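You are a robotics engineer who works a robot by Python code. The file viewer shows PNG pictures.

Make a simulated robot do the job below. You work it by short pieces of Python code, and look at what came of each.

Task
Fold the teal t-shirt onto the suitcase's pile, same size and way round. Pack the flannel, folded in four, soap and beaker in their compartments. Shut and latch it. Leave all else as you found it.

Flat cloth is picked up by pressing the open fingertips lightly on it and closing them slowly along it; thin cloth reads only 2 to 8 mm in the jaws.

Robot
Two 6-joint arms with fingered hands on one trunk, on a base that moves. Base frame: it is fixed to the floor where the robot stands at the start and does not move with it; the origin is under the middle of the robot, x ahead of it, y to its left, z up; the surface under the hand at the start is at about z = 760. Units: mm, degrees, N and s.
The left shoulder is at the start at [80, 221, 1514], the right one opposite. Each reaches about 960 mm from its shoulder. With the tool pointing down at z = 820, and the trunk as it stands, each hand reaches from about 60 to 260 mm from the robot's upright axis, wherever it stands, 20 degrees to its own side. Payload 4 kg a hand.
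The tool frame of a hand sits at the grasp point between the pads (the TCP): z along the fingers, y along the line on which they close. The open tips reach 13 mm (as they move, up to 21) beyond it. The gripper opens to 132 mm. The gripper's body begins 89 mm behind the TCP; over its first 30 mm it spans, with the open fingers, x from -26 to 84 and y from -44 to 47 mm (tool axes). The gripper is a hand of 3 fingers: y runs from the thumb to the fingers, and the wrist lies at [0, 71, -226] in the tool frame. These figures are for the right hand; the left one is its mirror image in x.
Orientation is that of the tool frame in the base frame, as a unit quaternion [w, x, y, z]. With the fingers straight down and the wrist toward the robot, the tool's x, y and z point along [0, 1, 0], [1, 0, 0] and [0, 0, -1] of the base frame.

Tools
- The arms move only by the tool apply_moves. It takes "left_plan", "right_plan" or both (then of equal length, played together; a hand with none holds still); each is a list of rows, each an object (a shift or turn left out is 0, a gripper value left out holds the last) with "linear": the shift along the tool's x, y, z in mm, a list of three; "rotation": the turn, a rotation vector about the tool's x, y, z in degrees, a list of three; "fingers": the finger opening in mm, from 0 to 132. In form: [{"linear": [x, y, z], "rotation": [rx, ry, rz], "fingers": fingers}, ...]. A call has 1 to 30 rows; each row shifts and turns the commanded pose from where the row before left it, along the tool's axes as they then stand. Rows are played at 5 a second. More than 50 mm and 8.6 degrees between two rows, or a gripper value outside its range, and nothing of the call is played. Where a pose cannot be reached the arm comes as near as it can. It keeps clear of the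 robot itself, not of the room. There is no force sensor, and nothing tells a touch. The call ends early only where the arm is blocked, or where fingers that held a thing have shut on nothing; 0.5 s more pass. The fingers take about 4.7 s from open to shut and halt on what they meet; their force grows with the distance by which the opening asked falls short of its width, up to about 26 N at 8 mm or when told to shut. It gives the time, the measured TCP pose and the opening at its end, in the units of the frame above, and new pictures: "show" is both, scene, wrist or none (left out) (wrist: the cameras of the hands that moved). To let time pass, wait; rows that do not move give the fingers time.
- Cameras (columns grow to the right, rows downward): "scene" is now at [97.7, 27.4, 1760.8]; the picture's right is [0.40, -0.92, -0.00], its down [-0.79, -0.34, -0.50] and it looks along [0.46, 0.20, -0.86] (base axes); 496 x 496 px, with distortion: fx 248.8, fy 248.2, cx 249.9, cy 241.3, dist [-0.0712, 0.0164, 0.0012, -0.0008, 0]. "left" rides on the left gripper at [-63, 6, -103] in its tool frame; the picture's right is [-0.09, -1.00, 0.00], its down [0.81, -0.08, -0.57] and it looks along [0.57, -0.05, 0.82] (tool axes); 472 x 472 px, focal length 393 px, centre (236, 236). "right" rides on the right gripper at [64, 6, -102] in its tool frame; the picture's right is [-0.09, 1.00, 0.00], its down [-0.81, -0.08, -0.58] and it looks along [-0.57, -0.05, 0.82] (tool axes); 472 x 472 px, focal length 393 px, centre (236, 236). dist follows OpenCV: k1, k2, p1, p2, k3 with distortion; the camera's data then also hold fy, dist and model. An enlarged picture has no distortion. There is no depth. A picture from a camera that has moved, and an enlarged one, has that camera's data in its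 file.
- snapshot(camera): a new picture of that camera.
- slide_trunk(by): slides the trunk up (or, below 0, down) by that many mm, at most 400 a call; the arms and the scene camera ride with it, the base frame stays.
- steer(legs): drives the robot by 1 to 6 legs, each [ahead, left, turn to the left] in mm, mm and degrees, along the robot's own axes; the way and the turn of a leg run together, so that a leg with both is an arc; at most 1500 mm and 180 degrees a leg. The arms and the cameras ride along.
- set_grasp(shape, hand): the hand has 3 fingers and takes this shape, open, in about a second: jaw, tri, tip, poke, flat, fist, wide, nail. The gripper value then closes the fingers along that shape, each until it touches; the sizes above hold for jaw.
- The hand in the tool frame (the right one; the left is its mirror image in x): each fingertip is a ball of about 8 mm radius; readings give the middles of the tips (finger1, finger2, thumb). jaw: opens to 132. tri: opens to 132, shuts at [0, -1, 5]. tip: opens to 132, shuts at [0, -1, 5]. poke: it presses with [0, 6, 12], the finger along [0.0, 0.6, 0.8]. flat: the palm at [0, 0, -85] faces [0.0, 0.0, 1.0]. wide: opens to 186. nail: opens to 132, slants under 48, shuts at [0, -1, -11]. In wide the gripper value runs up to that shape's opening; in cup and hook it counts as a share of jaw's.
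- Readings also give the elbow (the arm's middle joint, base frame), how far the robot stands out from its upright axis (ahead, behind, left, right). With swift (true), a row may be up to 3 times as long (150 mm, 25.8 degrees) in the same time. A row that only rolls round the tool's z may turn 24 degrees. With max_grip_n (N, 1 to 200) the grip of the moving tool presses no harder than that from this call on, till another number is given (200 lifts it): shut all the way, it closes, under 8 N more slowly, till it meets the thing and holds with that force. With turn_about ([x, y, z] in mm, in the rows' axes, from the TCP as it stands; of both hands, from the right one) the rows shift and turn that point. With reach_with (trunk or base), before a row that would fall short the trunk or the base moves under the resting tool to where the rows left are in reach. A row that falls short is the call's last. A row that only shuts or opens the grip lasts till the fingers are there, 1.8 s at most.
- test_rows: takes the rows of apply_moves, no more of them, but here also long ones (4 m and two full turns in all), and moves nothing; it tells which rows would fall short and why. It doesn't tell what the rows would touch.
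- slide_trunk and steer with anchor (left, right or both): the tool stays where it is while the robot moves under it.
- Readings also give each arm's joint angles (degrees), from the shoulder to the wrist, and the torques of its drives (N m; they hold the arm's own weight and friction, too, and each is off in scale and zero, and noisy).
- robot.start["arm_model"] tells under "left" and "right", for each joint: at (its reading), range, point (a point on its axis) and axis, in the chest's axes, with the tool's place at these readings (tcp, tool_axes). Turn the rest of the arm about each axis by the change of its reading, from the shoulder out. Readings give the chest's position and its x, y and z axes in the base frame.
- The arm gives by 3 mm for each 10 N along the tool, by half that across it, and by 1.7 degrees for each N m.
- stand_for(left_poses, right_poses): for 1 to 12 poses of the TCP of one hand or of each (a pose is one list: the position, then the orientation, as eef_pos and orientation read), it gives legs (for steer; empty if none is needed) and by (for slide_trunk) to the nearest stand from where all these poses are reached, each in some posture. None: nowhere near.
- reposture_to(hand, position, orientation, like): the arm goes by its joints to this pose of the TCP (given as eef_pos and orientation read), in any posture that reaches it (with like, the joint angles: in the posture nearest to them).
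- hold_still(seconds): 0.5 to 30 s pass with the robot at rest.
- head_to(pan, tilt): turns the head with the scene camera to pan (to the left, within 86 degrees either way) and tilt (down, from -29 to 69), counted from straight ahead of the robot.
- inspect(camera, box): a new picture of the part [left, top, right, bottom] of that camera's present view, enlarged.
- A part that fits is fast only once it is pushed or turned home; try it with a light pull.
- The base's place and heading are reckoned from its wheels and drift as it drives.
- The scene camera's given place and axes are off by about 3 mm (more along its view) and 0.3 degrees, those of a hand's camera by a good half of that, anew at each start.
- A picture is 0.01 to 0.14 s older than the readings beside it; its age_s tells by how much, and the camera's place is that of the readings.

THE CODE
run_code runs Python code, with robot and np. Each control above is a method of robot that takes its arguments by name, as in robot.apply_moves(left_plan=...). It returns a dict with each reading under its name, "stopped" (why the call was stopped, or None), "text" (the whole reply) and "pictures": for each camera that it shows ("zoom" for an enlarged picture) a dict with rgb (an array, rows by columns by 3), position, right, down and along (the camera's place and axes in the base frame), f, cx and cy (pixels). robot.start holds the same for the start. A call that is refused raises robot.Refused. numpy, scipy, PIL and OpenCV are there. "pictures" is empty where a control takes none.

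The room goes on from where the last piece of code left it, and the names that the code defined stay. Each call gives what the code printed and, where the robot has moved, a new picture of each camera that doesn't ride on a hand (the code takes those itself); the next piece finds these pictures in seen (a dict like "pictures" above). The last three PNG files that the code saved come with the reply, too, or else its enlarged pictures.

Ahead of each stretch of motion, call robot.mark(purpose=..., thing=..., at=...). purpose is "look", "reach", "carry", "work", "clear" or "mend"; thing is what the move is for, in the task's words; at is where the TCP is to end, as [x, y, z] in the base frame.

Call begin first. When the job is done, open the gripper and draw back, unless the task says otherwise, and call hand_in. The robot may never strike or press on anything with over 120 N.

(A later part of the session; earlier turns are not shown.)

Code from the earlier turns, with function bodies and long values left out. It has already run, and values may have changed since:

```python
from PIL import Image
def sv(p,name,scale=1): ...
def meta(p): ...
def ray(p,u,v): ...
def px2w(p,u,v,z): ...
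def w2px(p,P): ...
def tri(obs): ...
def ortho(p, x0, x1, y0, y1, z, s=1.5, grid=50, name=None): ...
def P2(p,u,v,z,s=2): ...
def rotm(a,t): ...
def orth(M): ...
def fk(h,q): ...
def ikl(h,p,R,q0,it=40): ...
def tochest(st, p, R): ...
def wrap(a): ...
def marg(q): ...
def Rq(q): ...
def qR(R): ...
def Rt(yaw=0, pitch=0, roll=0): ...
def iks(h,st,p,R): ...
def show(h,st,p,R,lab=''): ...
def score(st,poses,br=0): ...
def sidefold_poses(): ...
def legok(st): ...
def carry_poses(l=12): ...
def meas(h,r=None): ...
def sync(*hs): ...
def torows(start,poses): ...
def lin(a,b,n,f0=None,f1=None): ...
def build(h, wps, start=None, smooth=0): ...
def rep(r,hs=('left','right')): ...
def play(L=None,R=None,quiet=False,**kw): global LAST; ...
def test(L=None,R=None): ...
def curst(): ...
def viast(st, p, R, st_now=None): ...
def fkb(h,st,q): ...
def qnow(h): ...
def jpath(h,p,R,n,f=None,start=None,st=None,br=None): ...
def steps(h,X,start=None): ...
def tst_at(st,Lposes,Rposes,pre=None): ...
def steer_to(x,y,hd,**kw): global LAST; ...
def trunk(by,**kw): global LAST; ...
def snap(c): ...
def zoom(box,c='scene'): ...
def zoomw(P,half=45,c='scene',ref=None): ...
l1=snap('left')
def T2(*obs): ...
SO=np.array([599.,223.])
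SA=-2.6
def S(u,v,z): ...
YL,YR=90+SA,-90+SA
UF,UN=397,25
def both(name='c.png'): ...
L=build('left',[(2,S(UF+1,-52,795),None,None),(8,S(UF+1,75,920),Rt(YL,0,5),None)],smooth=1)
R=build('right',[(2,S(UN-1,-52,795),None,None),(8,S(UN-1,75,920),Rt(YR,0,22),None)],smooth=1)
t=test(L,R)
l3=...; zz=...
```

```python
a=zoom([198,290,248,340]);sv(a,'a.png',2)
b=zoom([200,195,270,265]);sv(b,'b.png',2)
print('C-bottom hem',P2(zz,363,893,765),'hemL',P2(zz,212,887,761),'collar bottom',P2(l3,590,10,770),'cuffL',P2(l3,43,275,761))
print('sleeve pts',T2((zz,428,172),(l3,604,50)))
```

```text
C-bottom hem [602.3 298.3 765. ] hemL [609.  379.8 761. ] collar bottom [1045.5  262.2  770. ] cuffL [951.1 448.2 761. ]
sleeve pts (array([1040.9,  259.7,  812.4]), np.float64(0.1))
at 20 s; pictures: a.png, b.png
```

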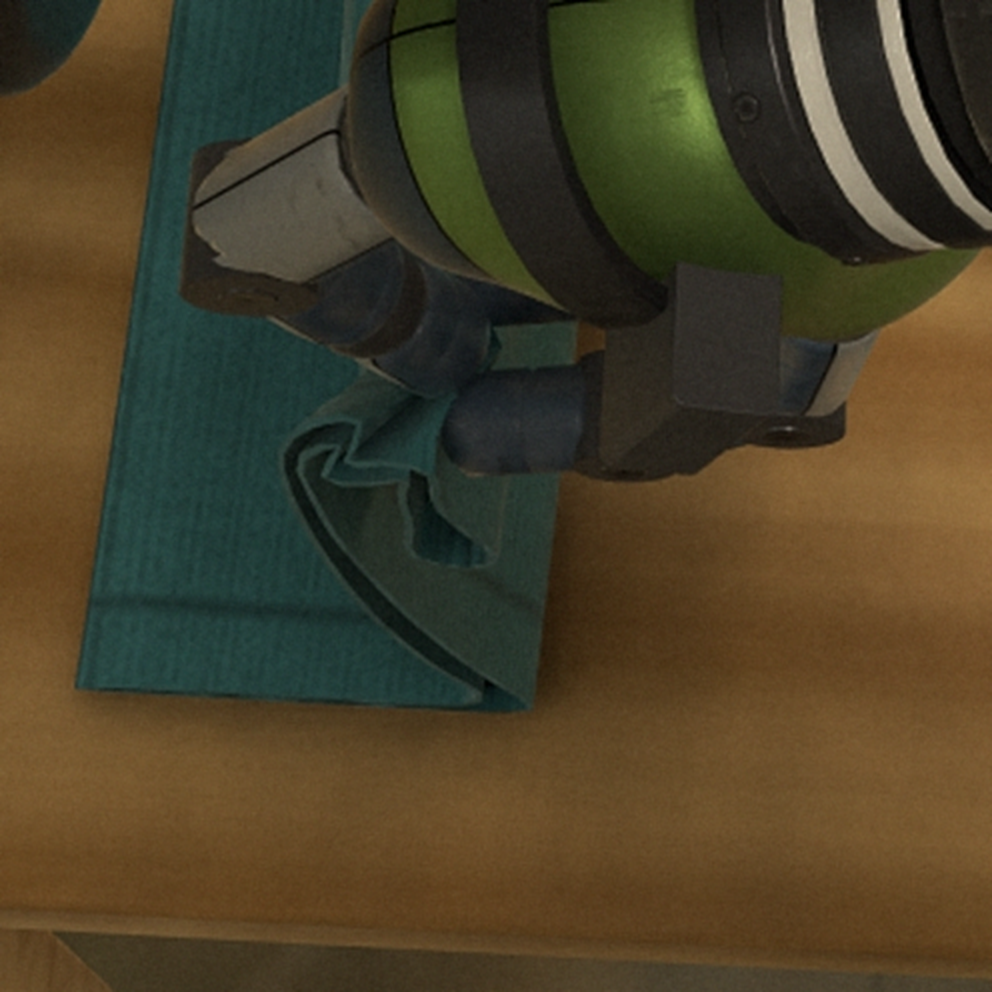

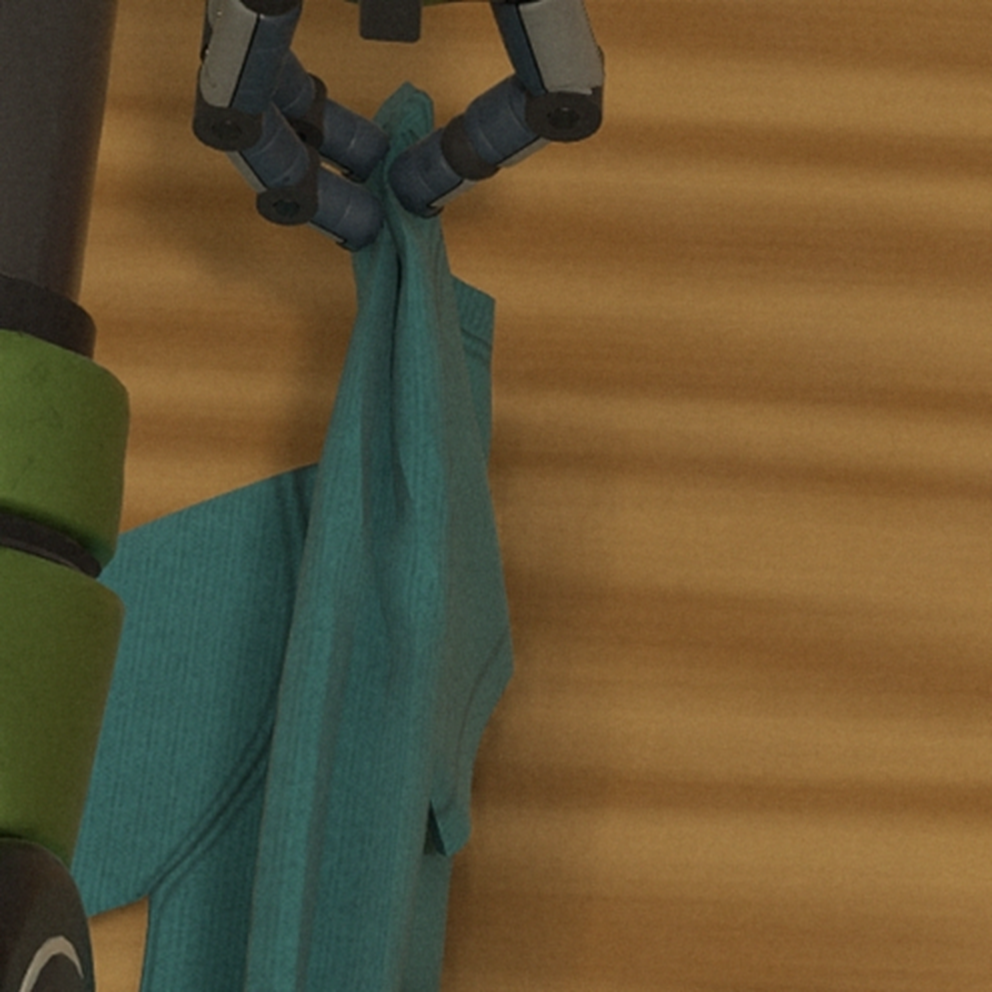

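```python
robot.mark(purpose='work',thing='teal t-shirt',at=list(S(UF,-86,786)))
def down_wps(u,Y,sg,r0,vend):
    return [(2,S(u,sg*52,910),Rt(Y,0,sg*(r0+(30-r0)*.2)),None),(6,S(u,-sg*22,828),Rt(Y,0,sg*30),None),(3,S(u,sg*(vend+24),795),None,None),(2,S(u,sg*vend,785),None,None)]
L=build('left',down_wps(UF+1,YL,1,5,-88),smooth=1)
R=build('right',down_wps(UN-1,YR,1,22,-83),smooth=1)
t=test(L,R)
if 'every row' in t['text']:
    r=play(L,R)
    l3,r3=both()
    zz=zoom([180,205,320,345]);sv(zz,'a.png',2)
```

```text
left hand would fall short: row 13 (row 13: the arm is stretched; short by 7.0 mm and 0.0 degrees; the last pose is in reach with the trunk moved by -150.0 mm; with reach_with the robot looks for a place from which the rows are in reach)
left fingertips at the last pose, as now bent (base frame): [[1005.0, 126.0, 785.0], [981.0, 127.0, 785.0], [992.0, 111.0, 780.0]]
right fingertips at the last pose, as now bent (base frame): [[631.0, 134.0, 777.0], [607.0, 135.0, 778.0], [619.0, 142.0, 787.0]]
at 20 s; pictures: scene
```

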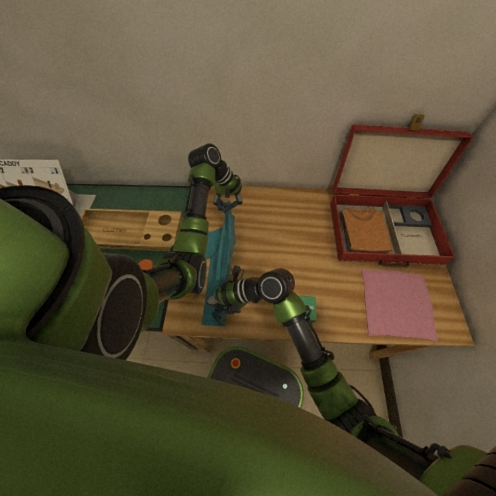

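```python
def down_wps(u,Y,sg,r0,vend,pit=0):
    return [(2,S(u,sg*52,910),Rt(Y,pit*.3,sg*(r0+(30-r0)*.2)),None),(6,S(u,-sg*22,828),Rt(Y,pit,sg*30),None),(3,S(u,sg*(vend+24),795),None,None),(2,S(u,sg*vend,785),None,None)]
L=build('left',down_wps(UF+1,YL,1,5,-88,10),smooth=1)
R=build('right',down_wps(UN-1,YR,1,22,-83),smooth=1)
t=test(L,R)
if 'every row' in t['text']:
    r=play(L,R)
    l3,r3=both()
    zz=zoom([180,205,320,345]);sv(zz,'a.png',2)
```

```text
every row is in reach
left fingertips at the last pose, as now bent (base frame): [[1006.0, 125.0, 786.0], [982.0, 128.0, 783.0], [992.0, 111.0, 780.0]]
right fingertips at the last pose, as now bent (base frame): [[631.0, 134.0, 777.0], [607.0, 135.0, 778.0], [619.0, 142.0, 787.0]]
t 24.1 stopped None base [319.9, 230.7, -25.3] chest [324.1, 230.0, 1413.5]
  left [992.3 115.9 784.1] err [-0.3 -1.1 -0.9] [ 0.1 -0.  -0.2] w 10.4 tips [[-11.8, 8.2, 4.1], [12.3, 8.7, 4.3], [0.0, -6.8, 0.3]] q [-10.0, 35.2, 0.0, 41.6, 5.2, -66.0, 115.6] tq [0.81, 16.87, -0.74, 7.17, -0.08, 0.18, -0.2]
  right [619.1 139.  783.7] err [-0.1  0.  -1.3] [-0.1 -0.1 -0. ] w 8.2 tips [[11.1, 7.3, 2.9], [-12.3, 7.0, 3.0], [-0.6, -4.1, -1.3]] q [-19.6, -8.1, 0.0, 88.9, 69.5, -90.4, 81.3] tq [-1.31, 5.82, -0.02, 9.18, 1.44, -0.08, 0.16]
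at 24 s; pictures: scene, c.png, a.png
```

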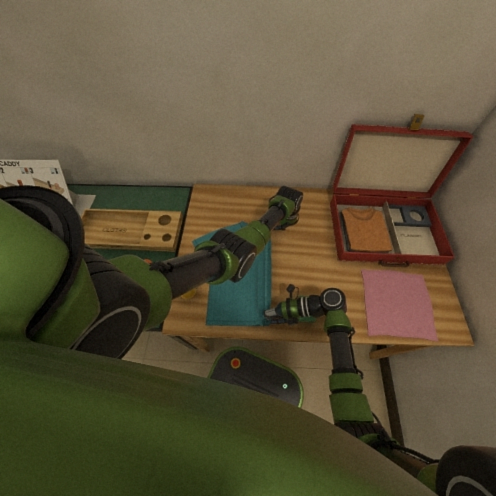

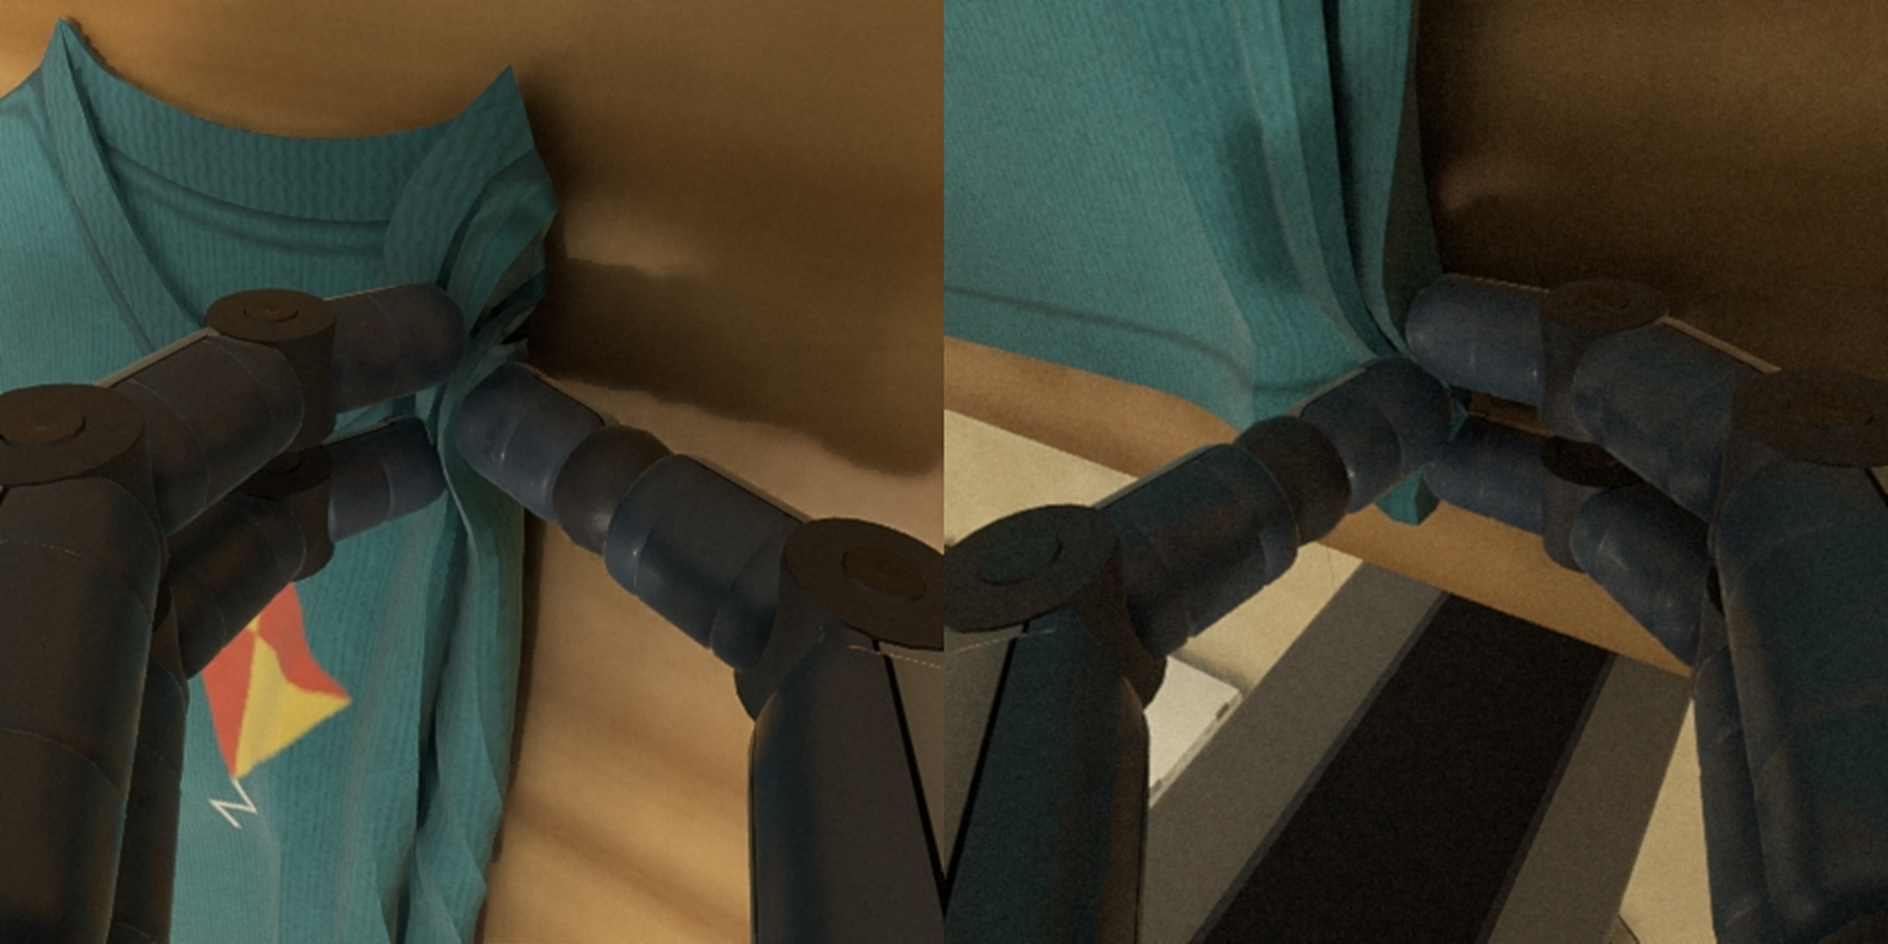

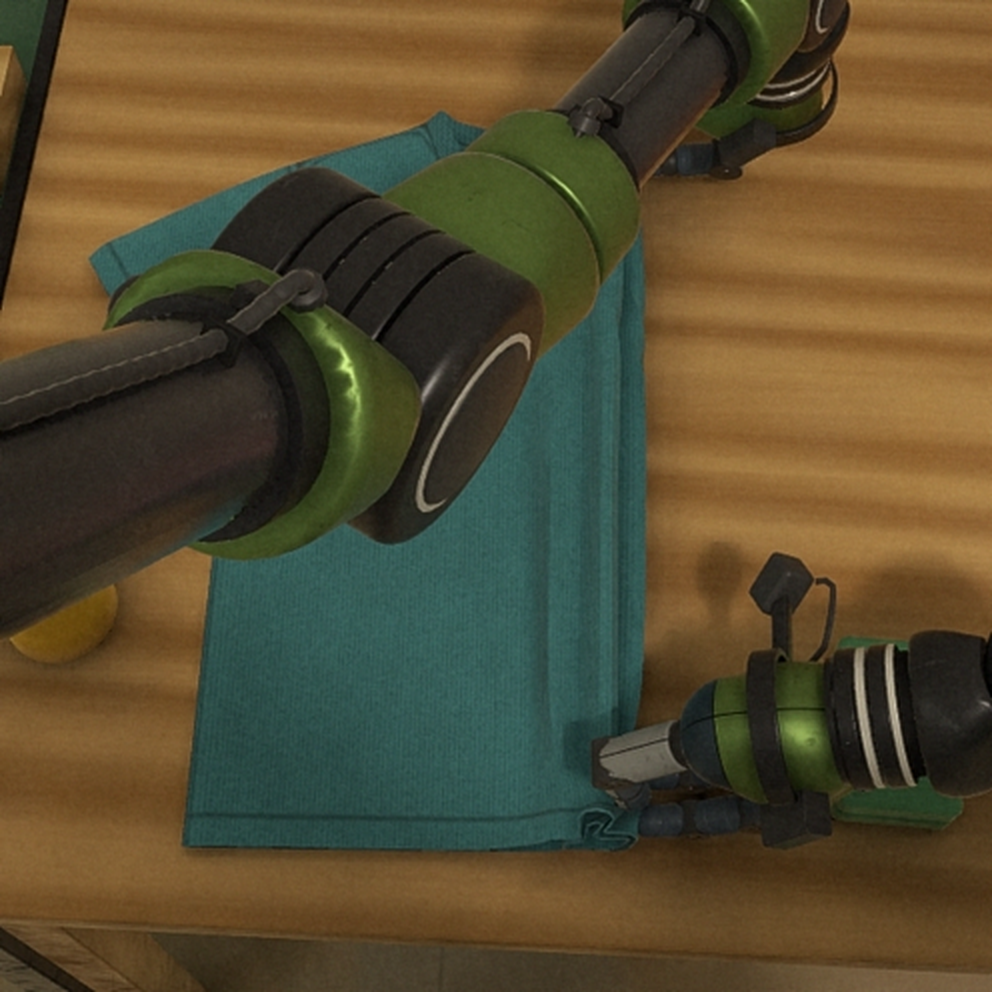

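```python
robot.mark(purpose='clear',thing='teal t-shirt',at=list(S(UF,-104,820)))
L=build('left',[(4,S(UF+1,-90,787),None,30),(3,S(UF,-104,812),None,36)])
R=build('right',[(4,S(UN-1,-85,787),None,30),(3,S(UN,-99,815),None,36)])
L2=build('left',[(2,S(UF,-90,850),Rt(YL,8,22),None),(6,S(UF,70,865),Rt(YL,0,0),None)],start=L[-1][:2],smooth=1)
R2=build('right',[(2,S(UN,-85,850),Rt(YR,0,22),None),(6,S(UN,70,865),Rt(YR,0,0),None)],start=R[-1][:2],smooth=1)
t=test(L+L2,R+R2)
if 'every row' in t['text']:
    r=play(L,R)
    robot.mark(purpose='reach',thing='teal t-shirt',at=list(S(UF,70,865)))
    r=play(L2,R2)
    l3,r3=both()
    zz=zoom([180,205,320,345]);ortho(zz,550,1100,0,500,763,s=1.8,name='a.png')
```

```text
every row is in reach
left fingertips at the last pose, as now bent (base frame): [[1011.0, 283.0, 860.0], [987.0, 284.0, 860.0], [998.0, 267.0, 864.0]]
right fingertips at the last pose, as now bent (base frame): [[639.0, 284.0, 861.0], [615.0, 285.0, 861.0], [627.0, 295.0, 865.0]]
t 26.9 stopped None base [319.9, 230.7, -25.3] chest [324.3, 229.8, 1413.5]
  left [990.6  99.4 811.1] err [-0.3 -1.7 -0.9] [ 0.1 -0.  -0.2] w 36.7 tips [[-11.2, 26.3, 5.4], [12.2, 25.4, 5.2], [-0.1, -26.3, 3.8]] q [-11.4, 35.1, 0.0, 46.5, 4.7, -70.6, 117.5] tq [0.84, 16.65, -0.72, 7.12, -0.05, -0.04, -0.07]
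  right [619.4 122.6 813.1] err [-0.1 -0.4 -1.9] [-0.1 -0.1 -0. ] w 35.3 tips [[11.9, 25.6, 6.2], [-11.8, 25.7, 5.3], [-0.1, -27.1, 4.0]] q [-16.7, -8.8, 0.0, 94.6, 69.4, -94.8, 84.9] tq [-0.21, 6.02, -0.2, 9.61, 1.46, -0.08, 0.16]
t 29.2 stopped None base [319.9, 230.7, -25.3] chest [324.1, 231.1, 1413.5]
  left [998.4 274.3 864.1] err [-0.4 -0.6 -0.9] [-0.1  0.1 -0. ] w 36.7 tips [[-11.2, 26.3, 5.4], [12.2, 25.4, 5.2], [-0.1, -26.3, 3.8]] q [19.6, 21.1, 0.0, 77.5, 40.2, -94.6, 97.9] tq [0.94, 14.03, -0.77, 7.12, 0.51, 0.05, -0.16]
  right [627.7 292.1 863.8] err [ 0.6  0.3 -1.2] [ 0.1 -0.1  0.1] w 35.3 tips [[11.9, 25.6, 6.2], [-11.8, 25.7, 5.3], [-0.1, -27.1, 4.0]] q [-60.1, 2.2, 0.0, 102.4, 31.3, -79.3, 128.3] tq [-1.04, 9.73, -0.15, 11.17, 0.68, 0.46, 0.16]
at 29 s; pictures: scene, c.png, a.png
```

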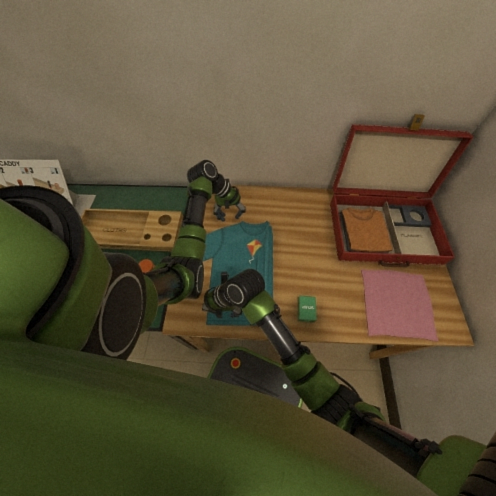

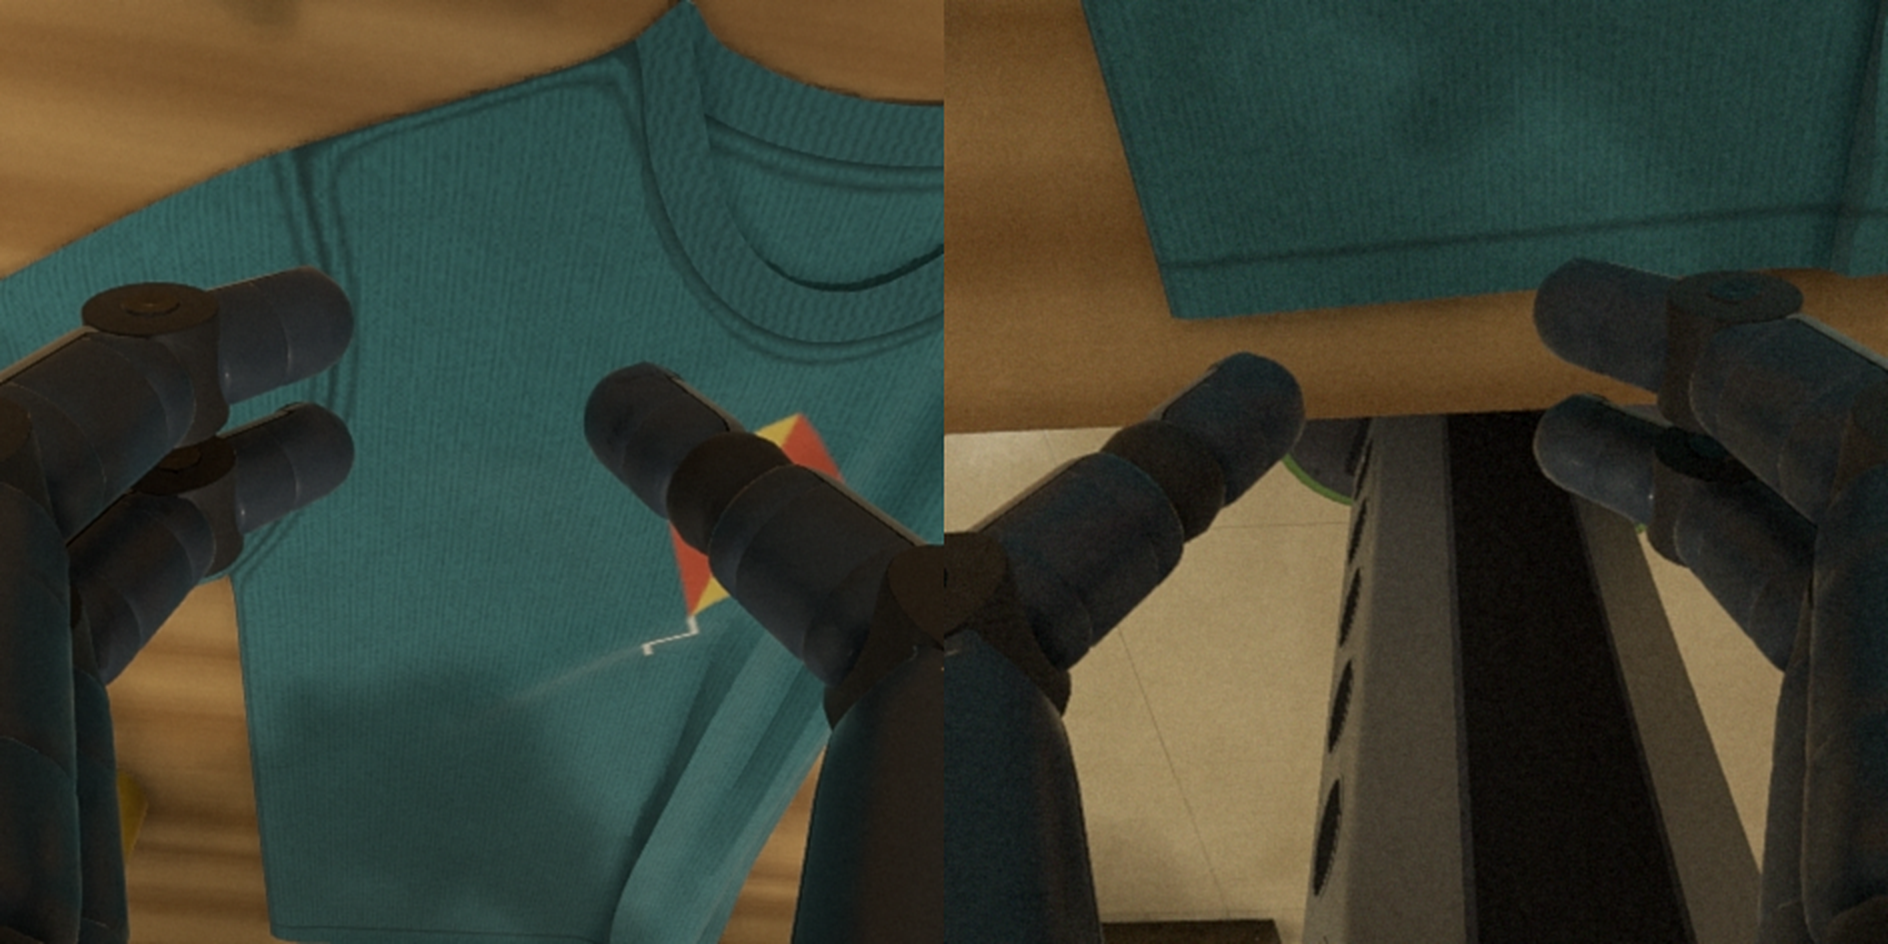

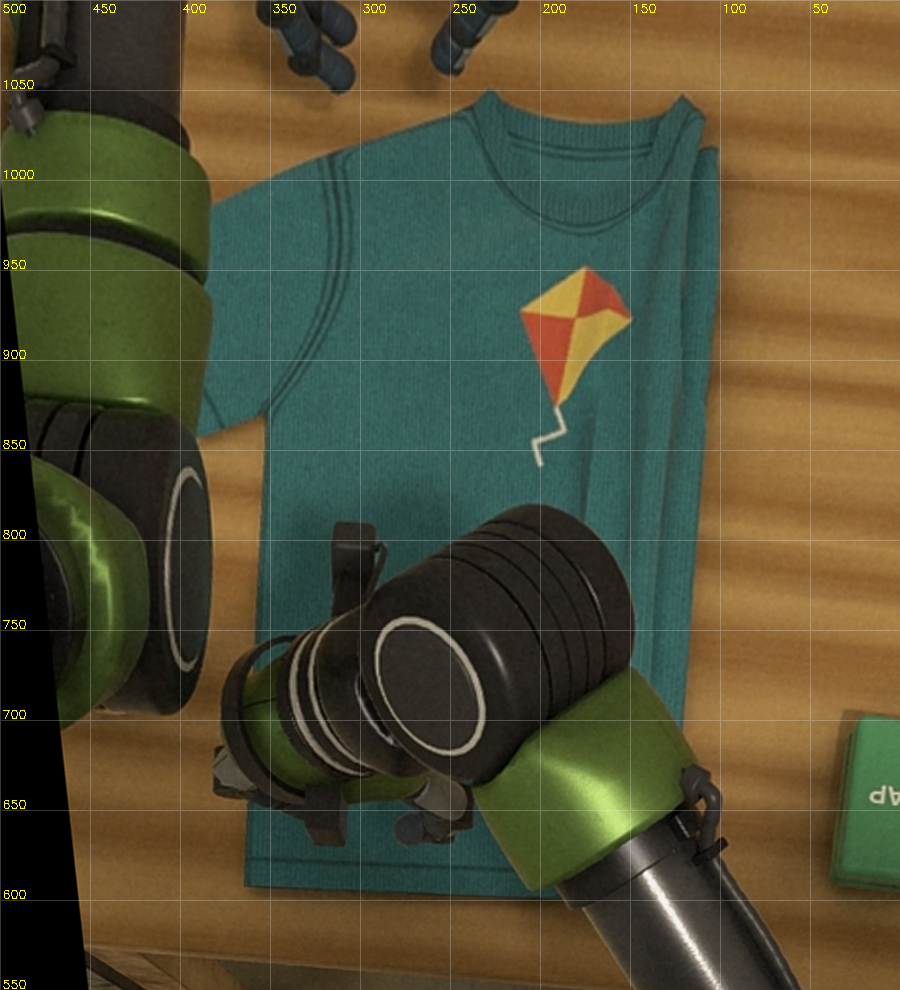

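```python
print(P2(r3,1172-944,318,762),P2(r3,1082-944,0,762),P2(l3,690,2,762),P2(l3,232,572,762),P2(l3,275,152,762))
SO=np.array([601.,197.]);SA=-2.8;YL,YR=90+SA,-90+SA
UF,UN=392,25
print(S(UF,98,0),S(UN,98,0))
robot.mark(purpose='reach',thing='teal t-shirt',at=list(S(UF,98,773)))
L=build('left',[(3,S(UF,98,795),Rt(YL),None),(2,S(UF,98,779),None,None),(2,S(UF,98,772.8),None,None)])
R=build('right',[(3,S(UN,98,795),Rt(YR),None),(2,S(UN,98,779),None,None),(2,S(UN,98,772.8),None,None)])
t=test(L,R)
if 'every row' in t['text']:
    r=play(L,R)
    robot.mark(purpose='work',thing='teal t-shirt',at=list(S(UF,81,773)))
    r=play(build('left',[(8,S(UF,81,772.5),None,0),(2,None,None,0)]),build('right',[(8,S(UN,81,772.5),None,0),(2,None,None,0)]))
    l3,r3=both()
    zz=zoom([180,205,320,345]);sv(zz,'a.png',2)
```

```text
[612.  362.3 762. ] [688.1 358.4 762. ] [1049.4  227.4  762. ] [871.7 352.4 762. ] [1012.9  323.7  762. ]
[997.3 275.7   0. ] [630.8 293.7   0. ]
every row is in reach
left fingertips at the last pose, as now bent (base frame): [[1010.0, 300.0, 767.0], [986.0, 302.0, 767.0], [996.0, 248.0, 768.0]]
right fingertips at the last pose, as now bent (base frame): [[642.0, 267.0, 767.0], [618.0, 268.0, 767.0], [632.0, 320.0, 768.0]]
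t 31.2 stopped None base [319.8, 230.7, -25.3] chest [321.8, 231.4, 1413.8]
  left [997.1 275.  775.4] err [-0.2 -0.7  2.6] [-0.1  0.   0.2] w 37.4 tips [[-11.2, 26.3, 5.4], [12.2, 25.4, 5.2], [-0.1, -26.3, 3.8]] q [19.6, 22.7, 0.0, 59.9, 40.4, -82.4, 87.6] tq [0.7, 11.25, -0.84, 4.78, 0.12, 0.19, -0.23]
  right [631.2 294.6 775.4] err [0.4 0.9 2.6] [ 0.1 -0.2 -0.1] w 36.5 tips [[11.9, 25.6, 6.2], [-11.8, 25.7, 5.3], [-0.1, -27.1, 4.0]] q [-60.0, 2.8, 0.0, 86.9, 33.7, -66.5, 120.2] tq [0.39, 7.03, -0.47, 6.02, -0.17, 0.27, 0.04]
t 33.5 stopped None base [319.8, 230.8, -25.3] chest [323.6, 231.9, 1413.5]
  left [996.1 258.3 773.2] err [-0.4 -0.5  0.7] [0.  0.1 0.2] w 12.3 tips [[-12.2, 7.4, 3.8], [11.6, 8.1, 2.9], [0.3, -5.6, -1.2]] q [17.7, 22.8, 0.0, 59.6, 40.4, -81.0, 88.9] tq [-0.01, 13.13, -0.84, 6.49, 0.61, 0.06, -0.09]
  right [630.9 277.9 773.2] err [1.  1.2 0.7] [-0.  -0.1 -0.1] w 10.8 tips [[12.2, 7.8, 3.1], [-11.7, 7.7, 2.7], [-0.4, -4.3, -0.3]] q [-58.0, 1.2, 0.0, 88.4, 34.3, -67.6, 118.5] tq [0.13, 7.2, -0.18, 8.11, 0.07, -0.01, 0.15]
at 33 s; pictures: scene, c.png, a.png
```

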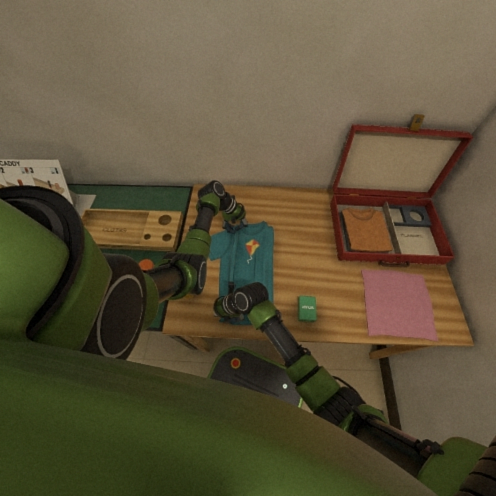

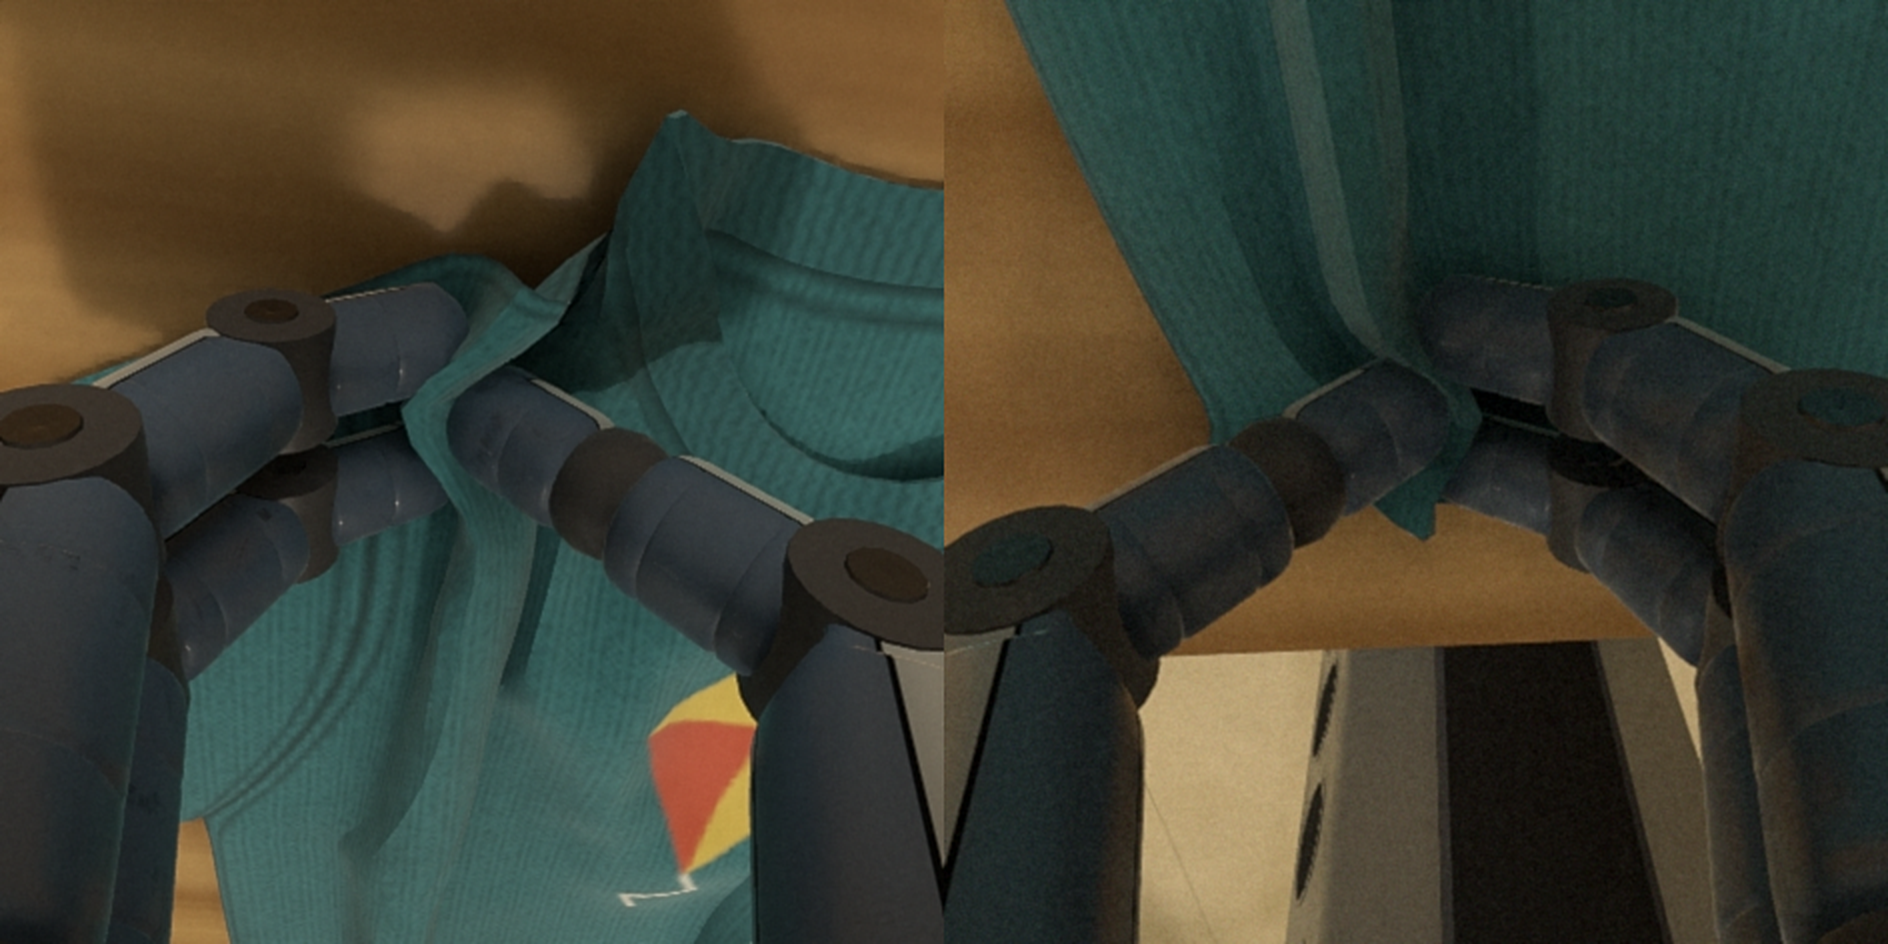

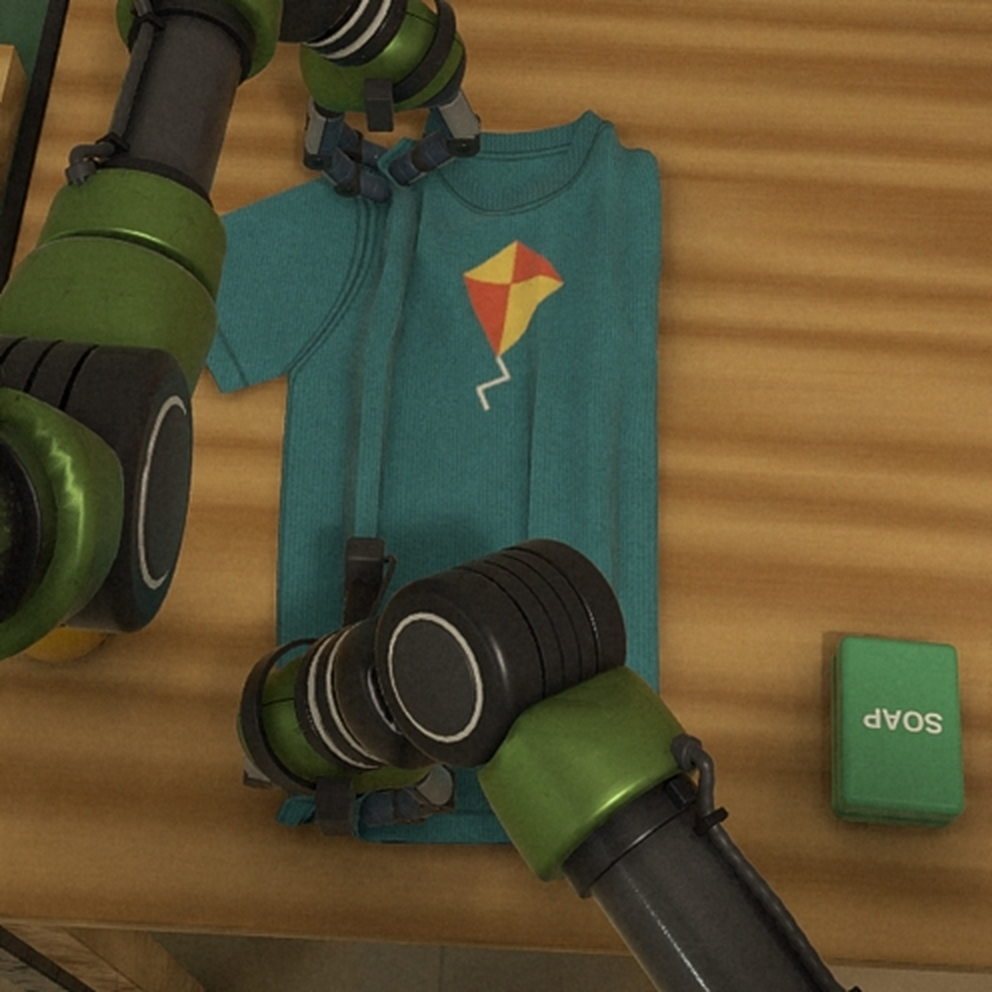

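```python
robot.mark(purpose='work',thing='teal t-shirt',at=list(S(UF,-80,948)))
L=build('left',[(2,S(UF+1,72,795),None,None),(7,S(UF+1,-58,915),Rt(YL,4,-5),None),(3,S(UF+1,-80,948),Rt(YL,5,-8),None)],smooth=1)
R=build('right',[(2,S(UN-1,72,795),None,None),(7,S(UN-1,-58,915),Rt(YR,8,0),None),(3,S(UN-1,-80,948),Rt(YR,12,0),None)],smooth=1)
t=test(L,R)
if 'every row' in t['text']:
    r=play(L,R)
    l3,r3=both()
    zz=zoom([215,185,360,330]);sv(zz,'a.png',2)
    sv(zoomw(S(0,-70,830),35),'b.png',2)
```

```text
every row is in reach
left fingertips at the last pose, as now bent (base frame): [[1002.0, 104.0, 945.0], [978.0, 105.0, 942.0], [989.0, 91.0, 949.0]]
right fingertips at the last pose, as now bent (base frame): [[633.0, 107.0, 947.0], [610.0, 108.0, 942.0], [621.0, 120.0, 948.0]]
t 36.4 stopped None base [319.9, 230.7, -25.3] chest [323.9, 230.4, 1413.5]
  left [989.5  96.5 947.4] err [-0.1 -1.4 -0.6] [ 0.3  0.2 -0.1] w 12.2 tips [[-12.2, 7.4, 3.8], [11.6, 8.1, 2.9], [0.3, -5.6, -1.2]] q [3.0, 24.1, 0.0, 84.9, 42.4, -85.6, 113.7] tq [0.88, 15.24, -0.63, 7.56, 0.65, 0.38, -0.12]
  right [621.7 115.9 947.4] err [ 0.6 -0.  -0.6] [-0.1 -0.1 -0.1] w 10.3 tips [[12.2, 7.8, 3.1], [-11.7, 7.7, 2.7], [-0.4, -4.3, -0.3]] q [-35.6, -12.6, 0.0, 130.9, 36.7, -94.9, 109.7] tq [-0.96, 4.71, -0.15, 10.17, 0.72, 0.24, 0.24]
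at 38 s; pictures: scene, c.png, a.png, b.png
```

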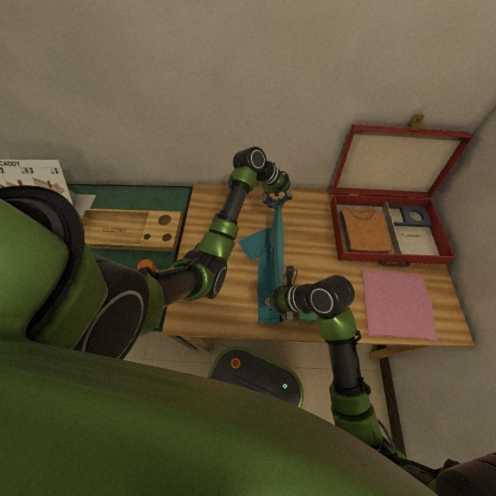

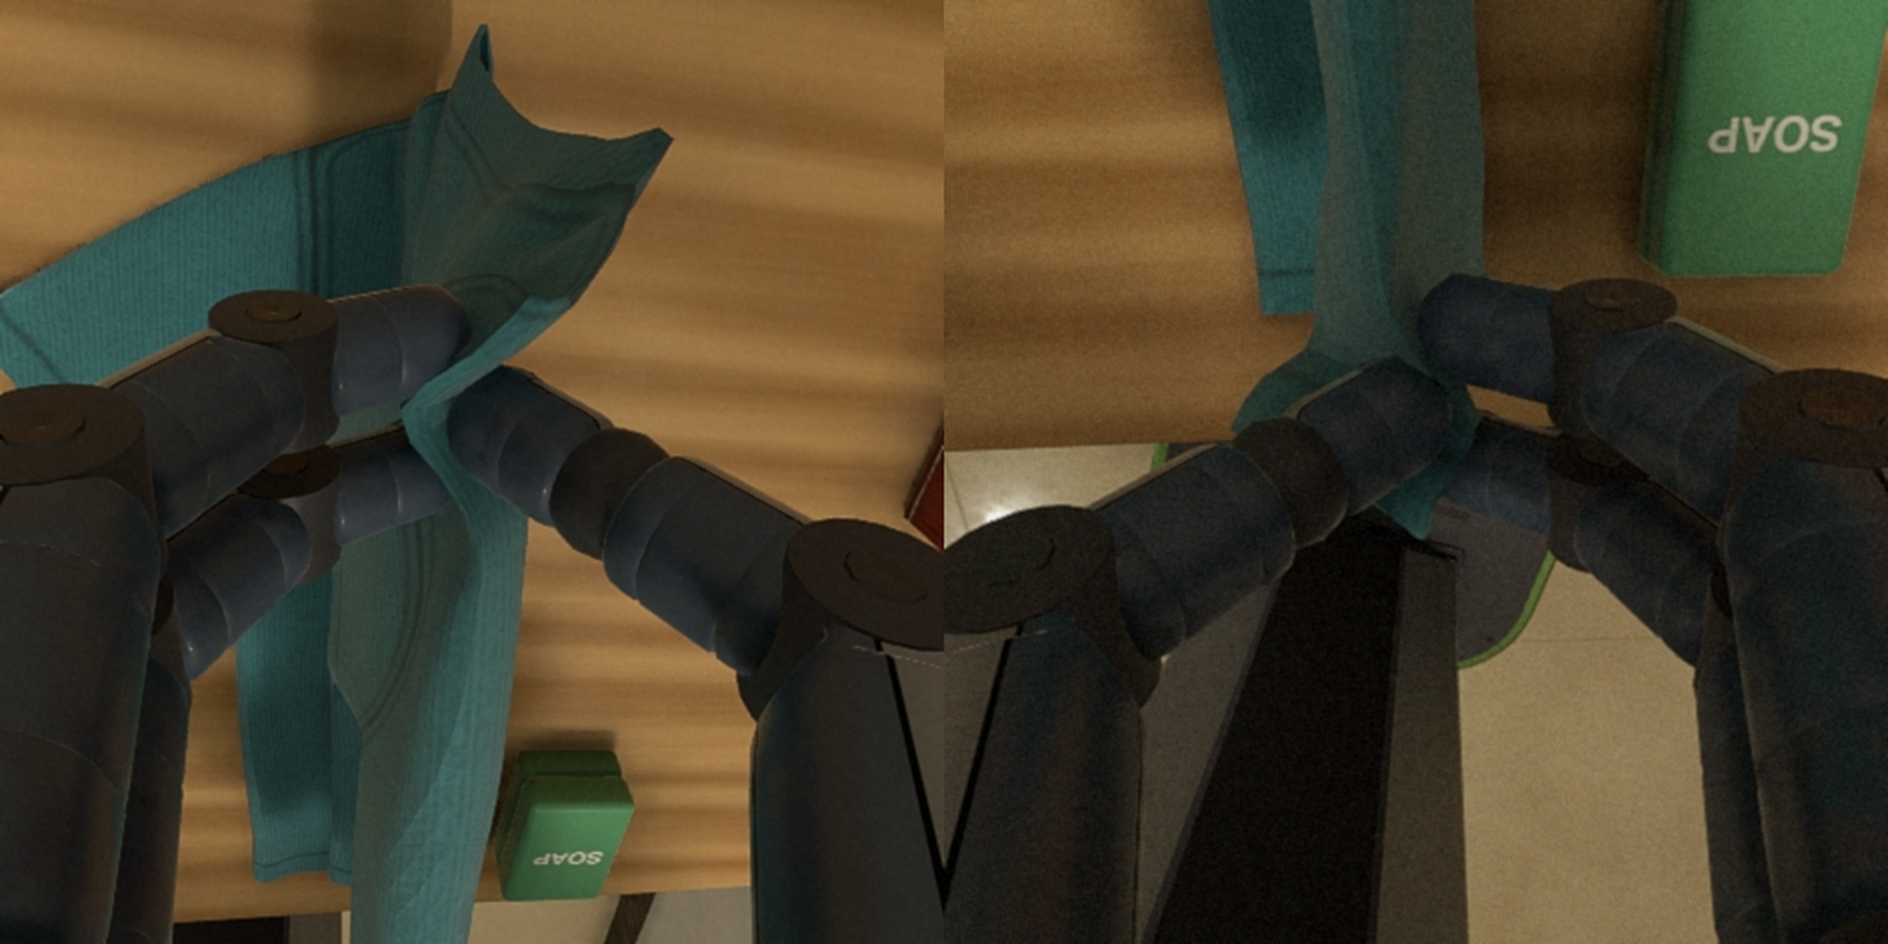

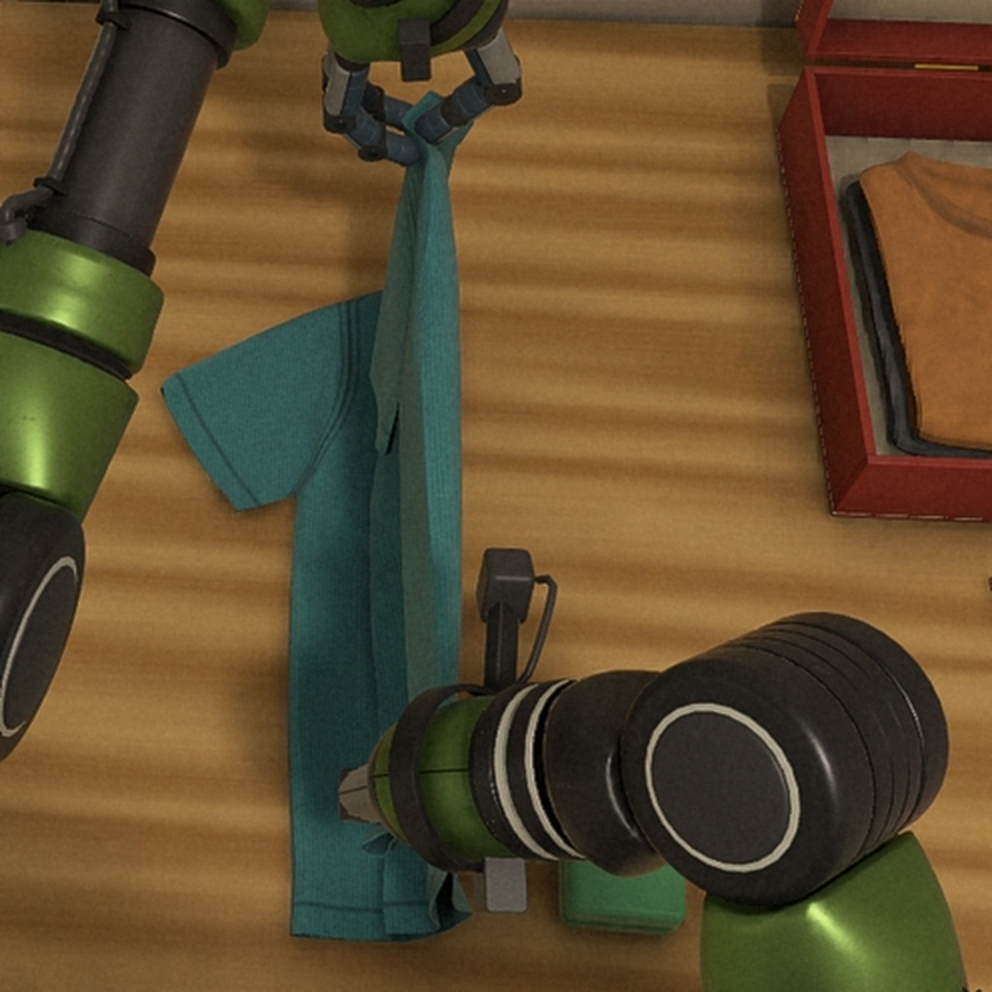

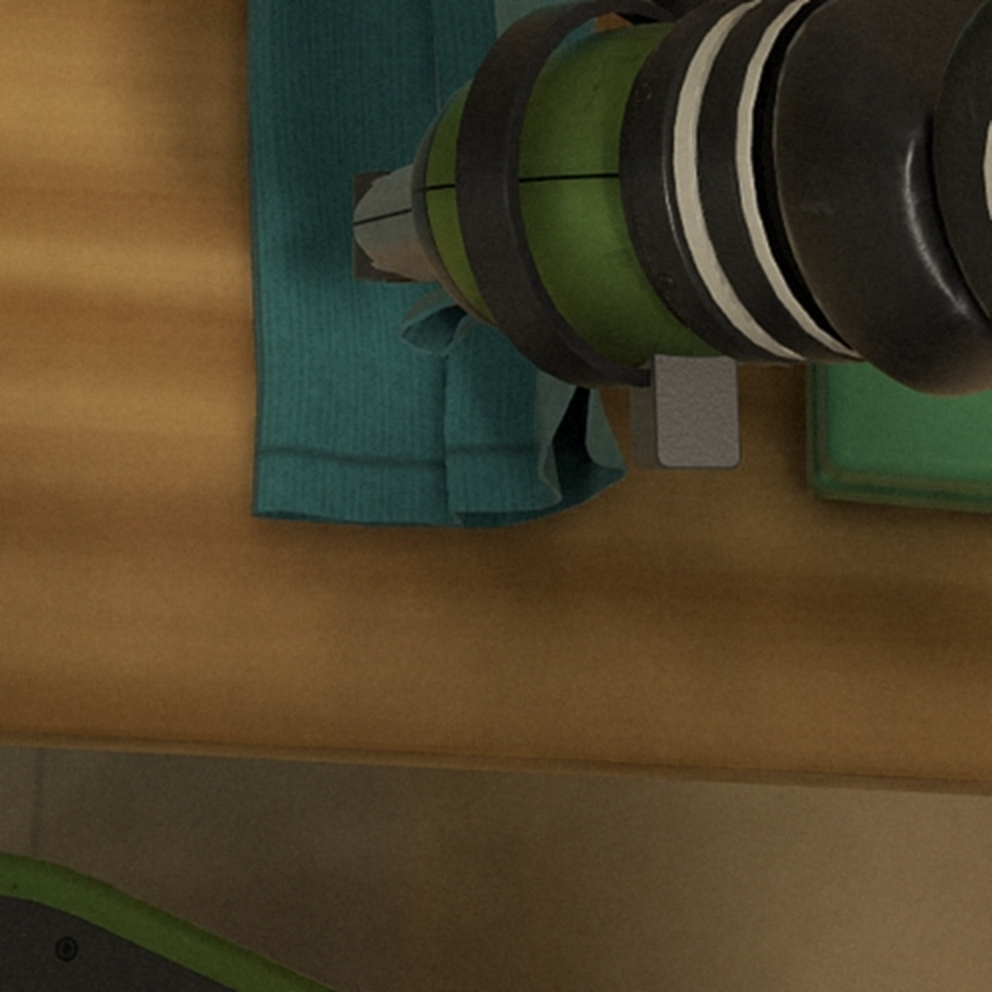

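```python
def toS(P):
    a=np.radians(SA);d=np.array(P[:2])-SO;return np.round([d[0]*np.cos(a)+d[1]*np.sin(a),-d[0]*np.sin(a)+d[1]*np.cos(a)],1)
for lab,u,v,z in [('flap hem corner',291,936,762),('flap mid',289,700,762),('armpit',296,495,762),('cuff top',162,388,762),('cuff low',238,510,762),('pleat',383,925,766),('pleat mid',372,560,766),('front bottom',470,915,772),('back bottom',440,925,768),('page R mid',462,560,775)]:
    print(lab,toS(P2(zz,u,v,z)))
print('shoulder seam',toS(P2(l3,312,148,762)),'fold',toS(P2(l3,425,95,770)),T2((l3,483,25),(zz,425,165)))
```

```text
flap hem corner [  8.2 -15.6]
flap mid [137.2 -14.8]
armpit [266.1 -19.2]
cuff top [339.5  64.3]
cuff low [255.6  15.6]
pleat [ 13.7 -63.7]
pleat mid [222.2 -63.5]
front bottom [  18.1 -108.7]
back bottom [ 13.6 -93.3]
page R mid [ 218.8 -115. ]
shoulder seam [404.5 -51.2] fold [424.5 -88. ] (array([1042.4,   81.1,  851.9]), np.float64(3.6))
at 38 s; pictures: none, as the robot has not moved
```

```python
robot.mark(purpose='work',thing='teal t-shirt',at=list(S(UF,64,785)))
L=build('left',[(2,S(UF+1,-92,925),Rt(YL,5,-14),None),(7,S(UF+1,0,832),Rt(YL,3,-28),None),(3,S(UF+1,42,796),None,None),(2,S(UF+1,66,785),None,None)],smooth=1)
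R=build('right',[(2,S(UN-1,-86,925),Rt(YR,10,-8),None),(7,S(UN-1,8,832),Rt(YR,3,-26),None),(3,S(UN-1,51,796),None,None),(2,S(UN-1,75,785),None,None)],smooth=1)
t=test(L,R)
if 'every row' in t['text']:
    r=play(L,R)
    l3,r3=both()
    zz=zoom([180,205,320,345]);ortho(zz,550,1100,0,400,766,s=1.8,name='a.png')
```

```text
every row is in reach
left fingertips at the last pose, as now bent (base frame): [[1009.0, 248.0, 779.0], [985.0, 249.0, 777.0], [997.0, 238.0, 788.0]]
right fingertips at the last pose, as now bent (base frame): [[641.0, 262.0, 786.0], [617.0, 263.0, 784.0], [629.0, 275.0, 784.0]]
t 41.7 stopped None base [319.9, 230.7, -25.3] chest [324.3, 231.8, 1413.5]
  left [996.9 242.7 783.9] err [ 0.1 -1.  -1.1] [0.1 0.1 0.3] w 10.1 tips [[-12.2, 7.4, 3.8], [11.6, 8.1, 2.9], [0.0, -5.6, 0.3]] q [26.9, 22.7, 0.0, 51.3, 68.4, -84.7, 70.5] tq [1.16, 13.54, -0.81, 6.8, 0.92, -0.19, -0.23]
  right [629.3 271.3 784.5] err [ 0.7  0.6 -0.5] [0.  0.  0.2] w 6.3 tips [[11.4, 8.9, 3.9], [-11.3, 8.7, 4.3], [0.3, -3.6, -0.5]] q [-69.9, 9.1, 0.0, 82.1, 7.2, -78.4, 134.5] tq [-1.6, 12.06, -0.19, 9.92, 0.45, 0.21, 0.3]
at 42 s; pictures: scene, c.png, a.png
```

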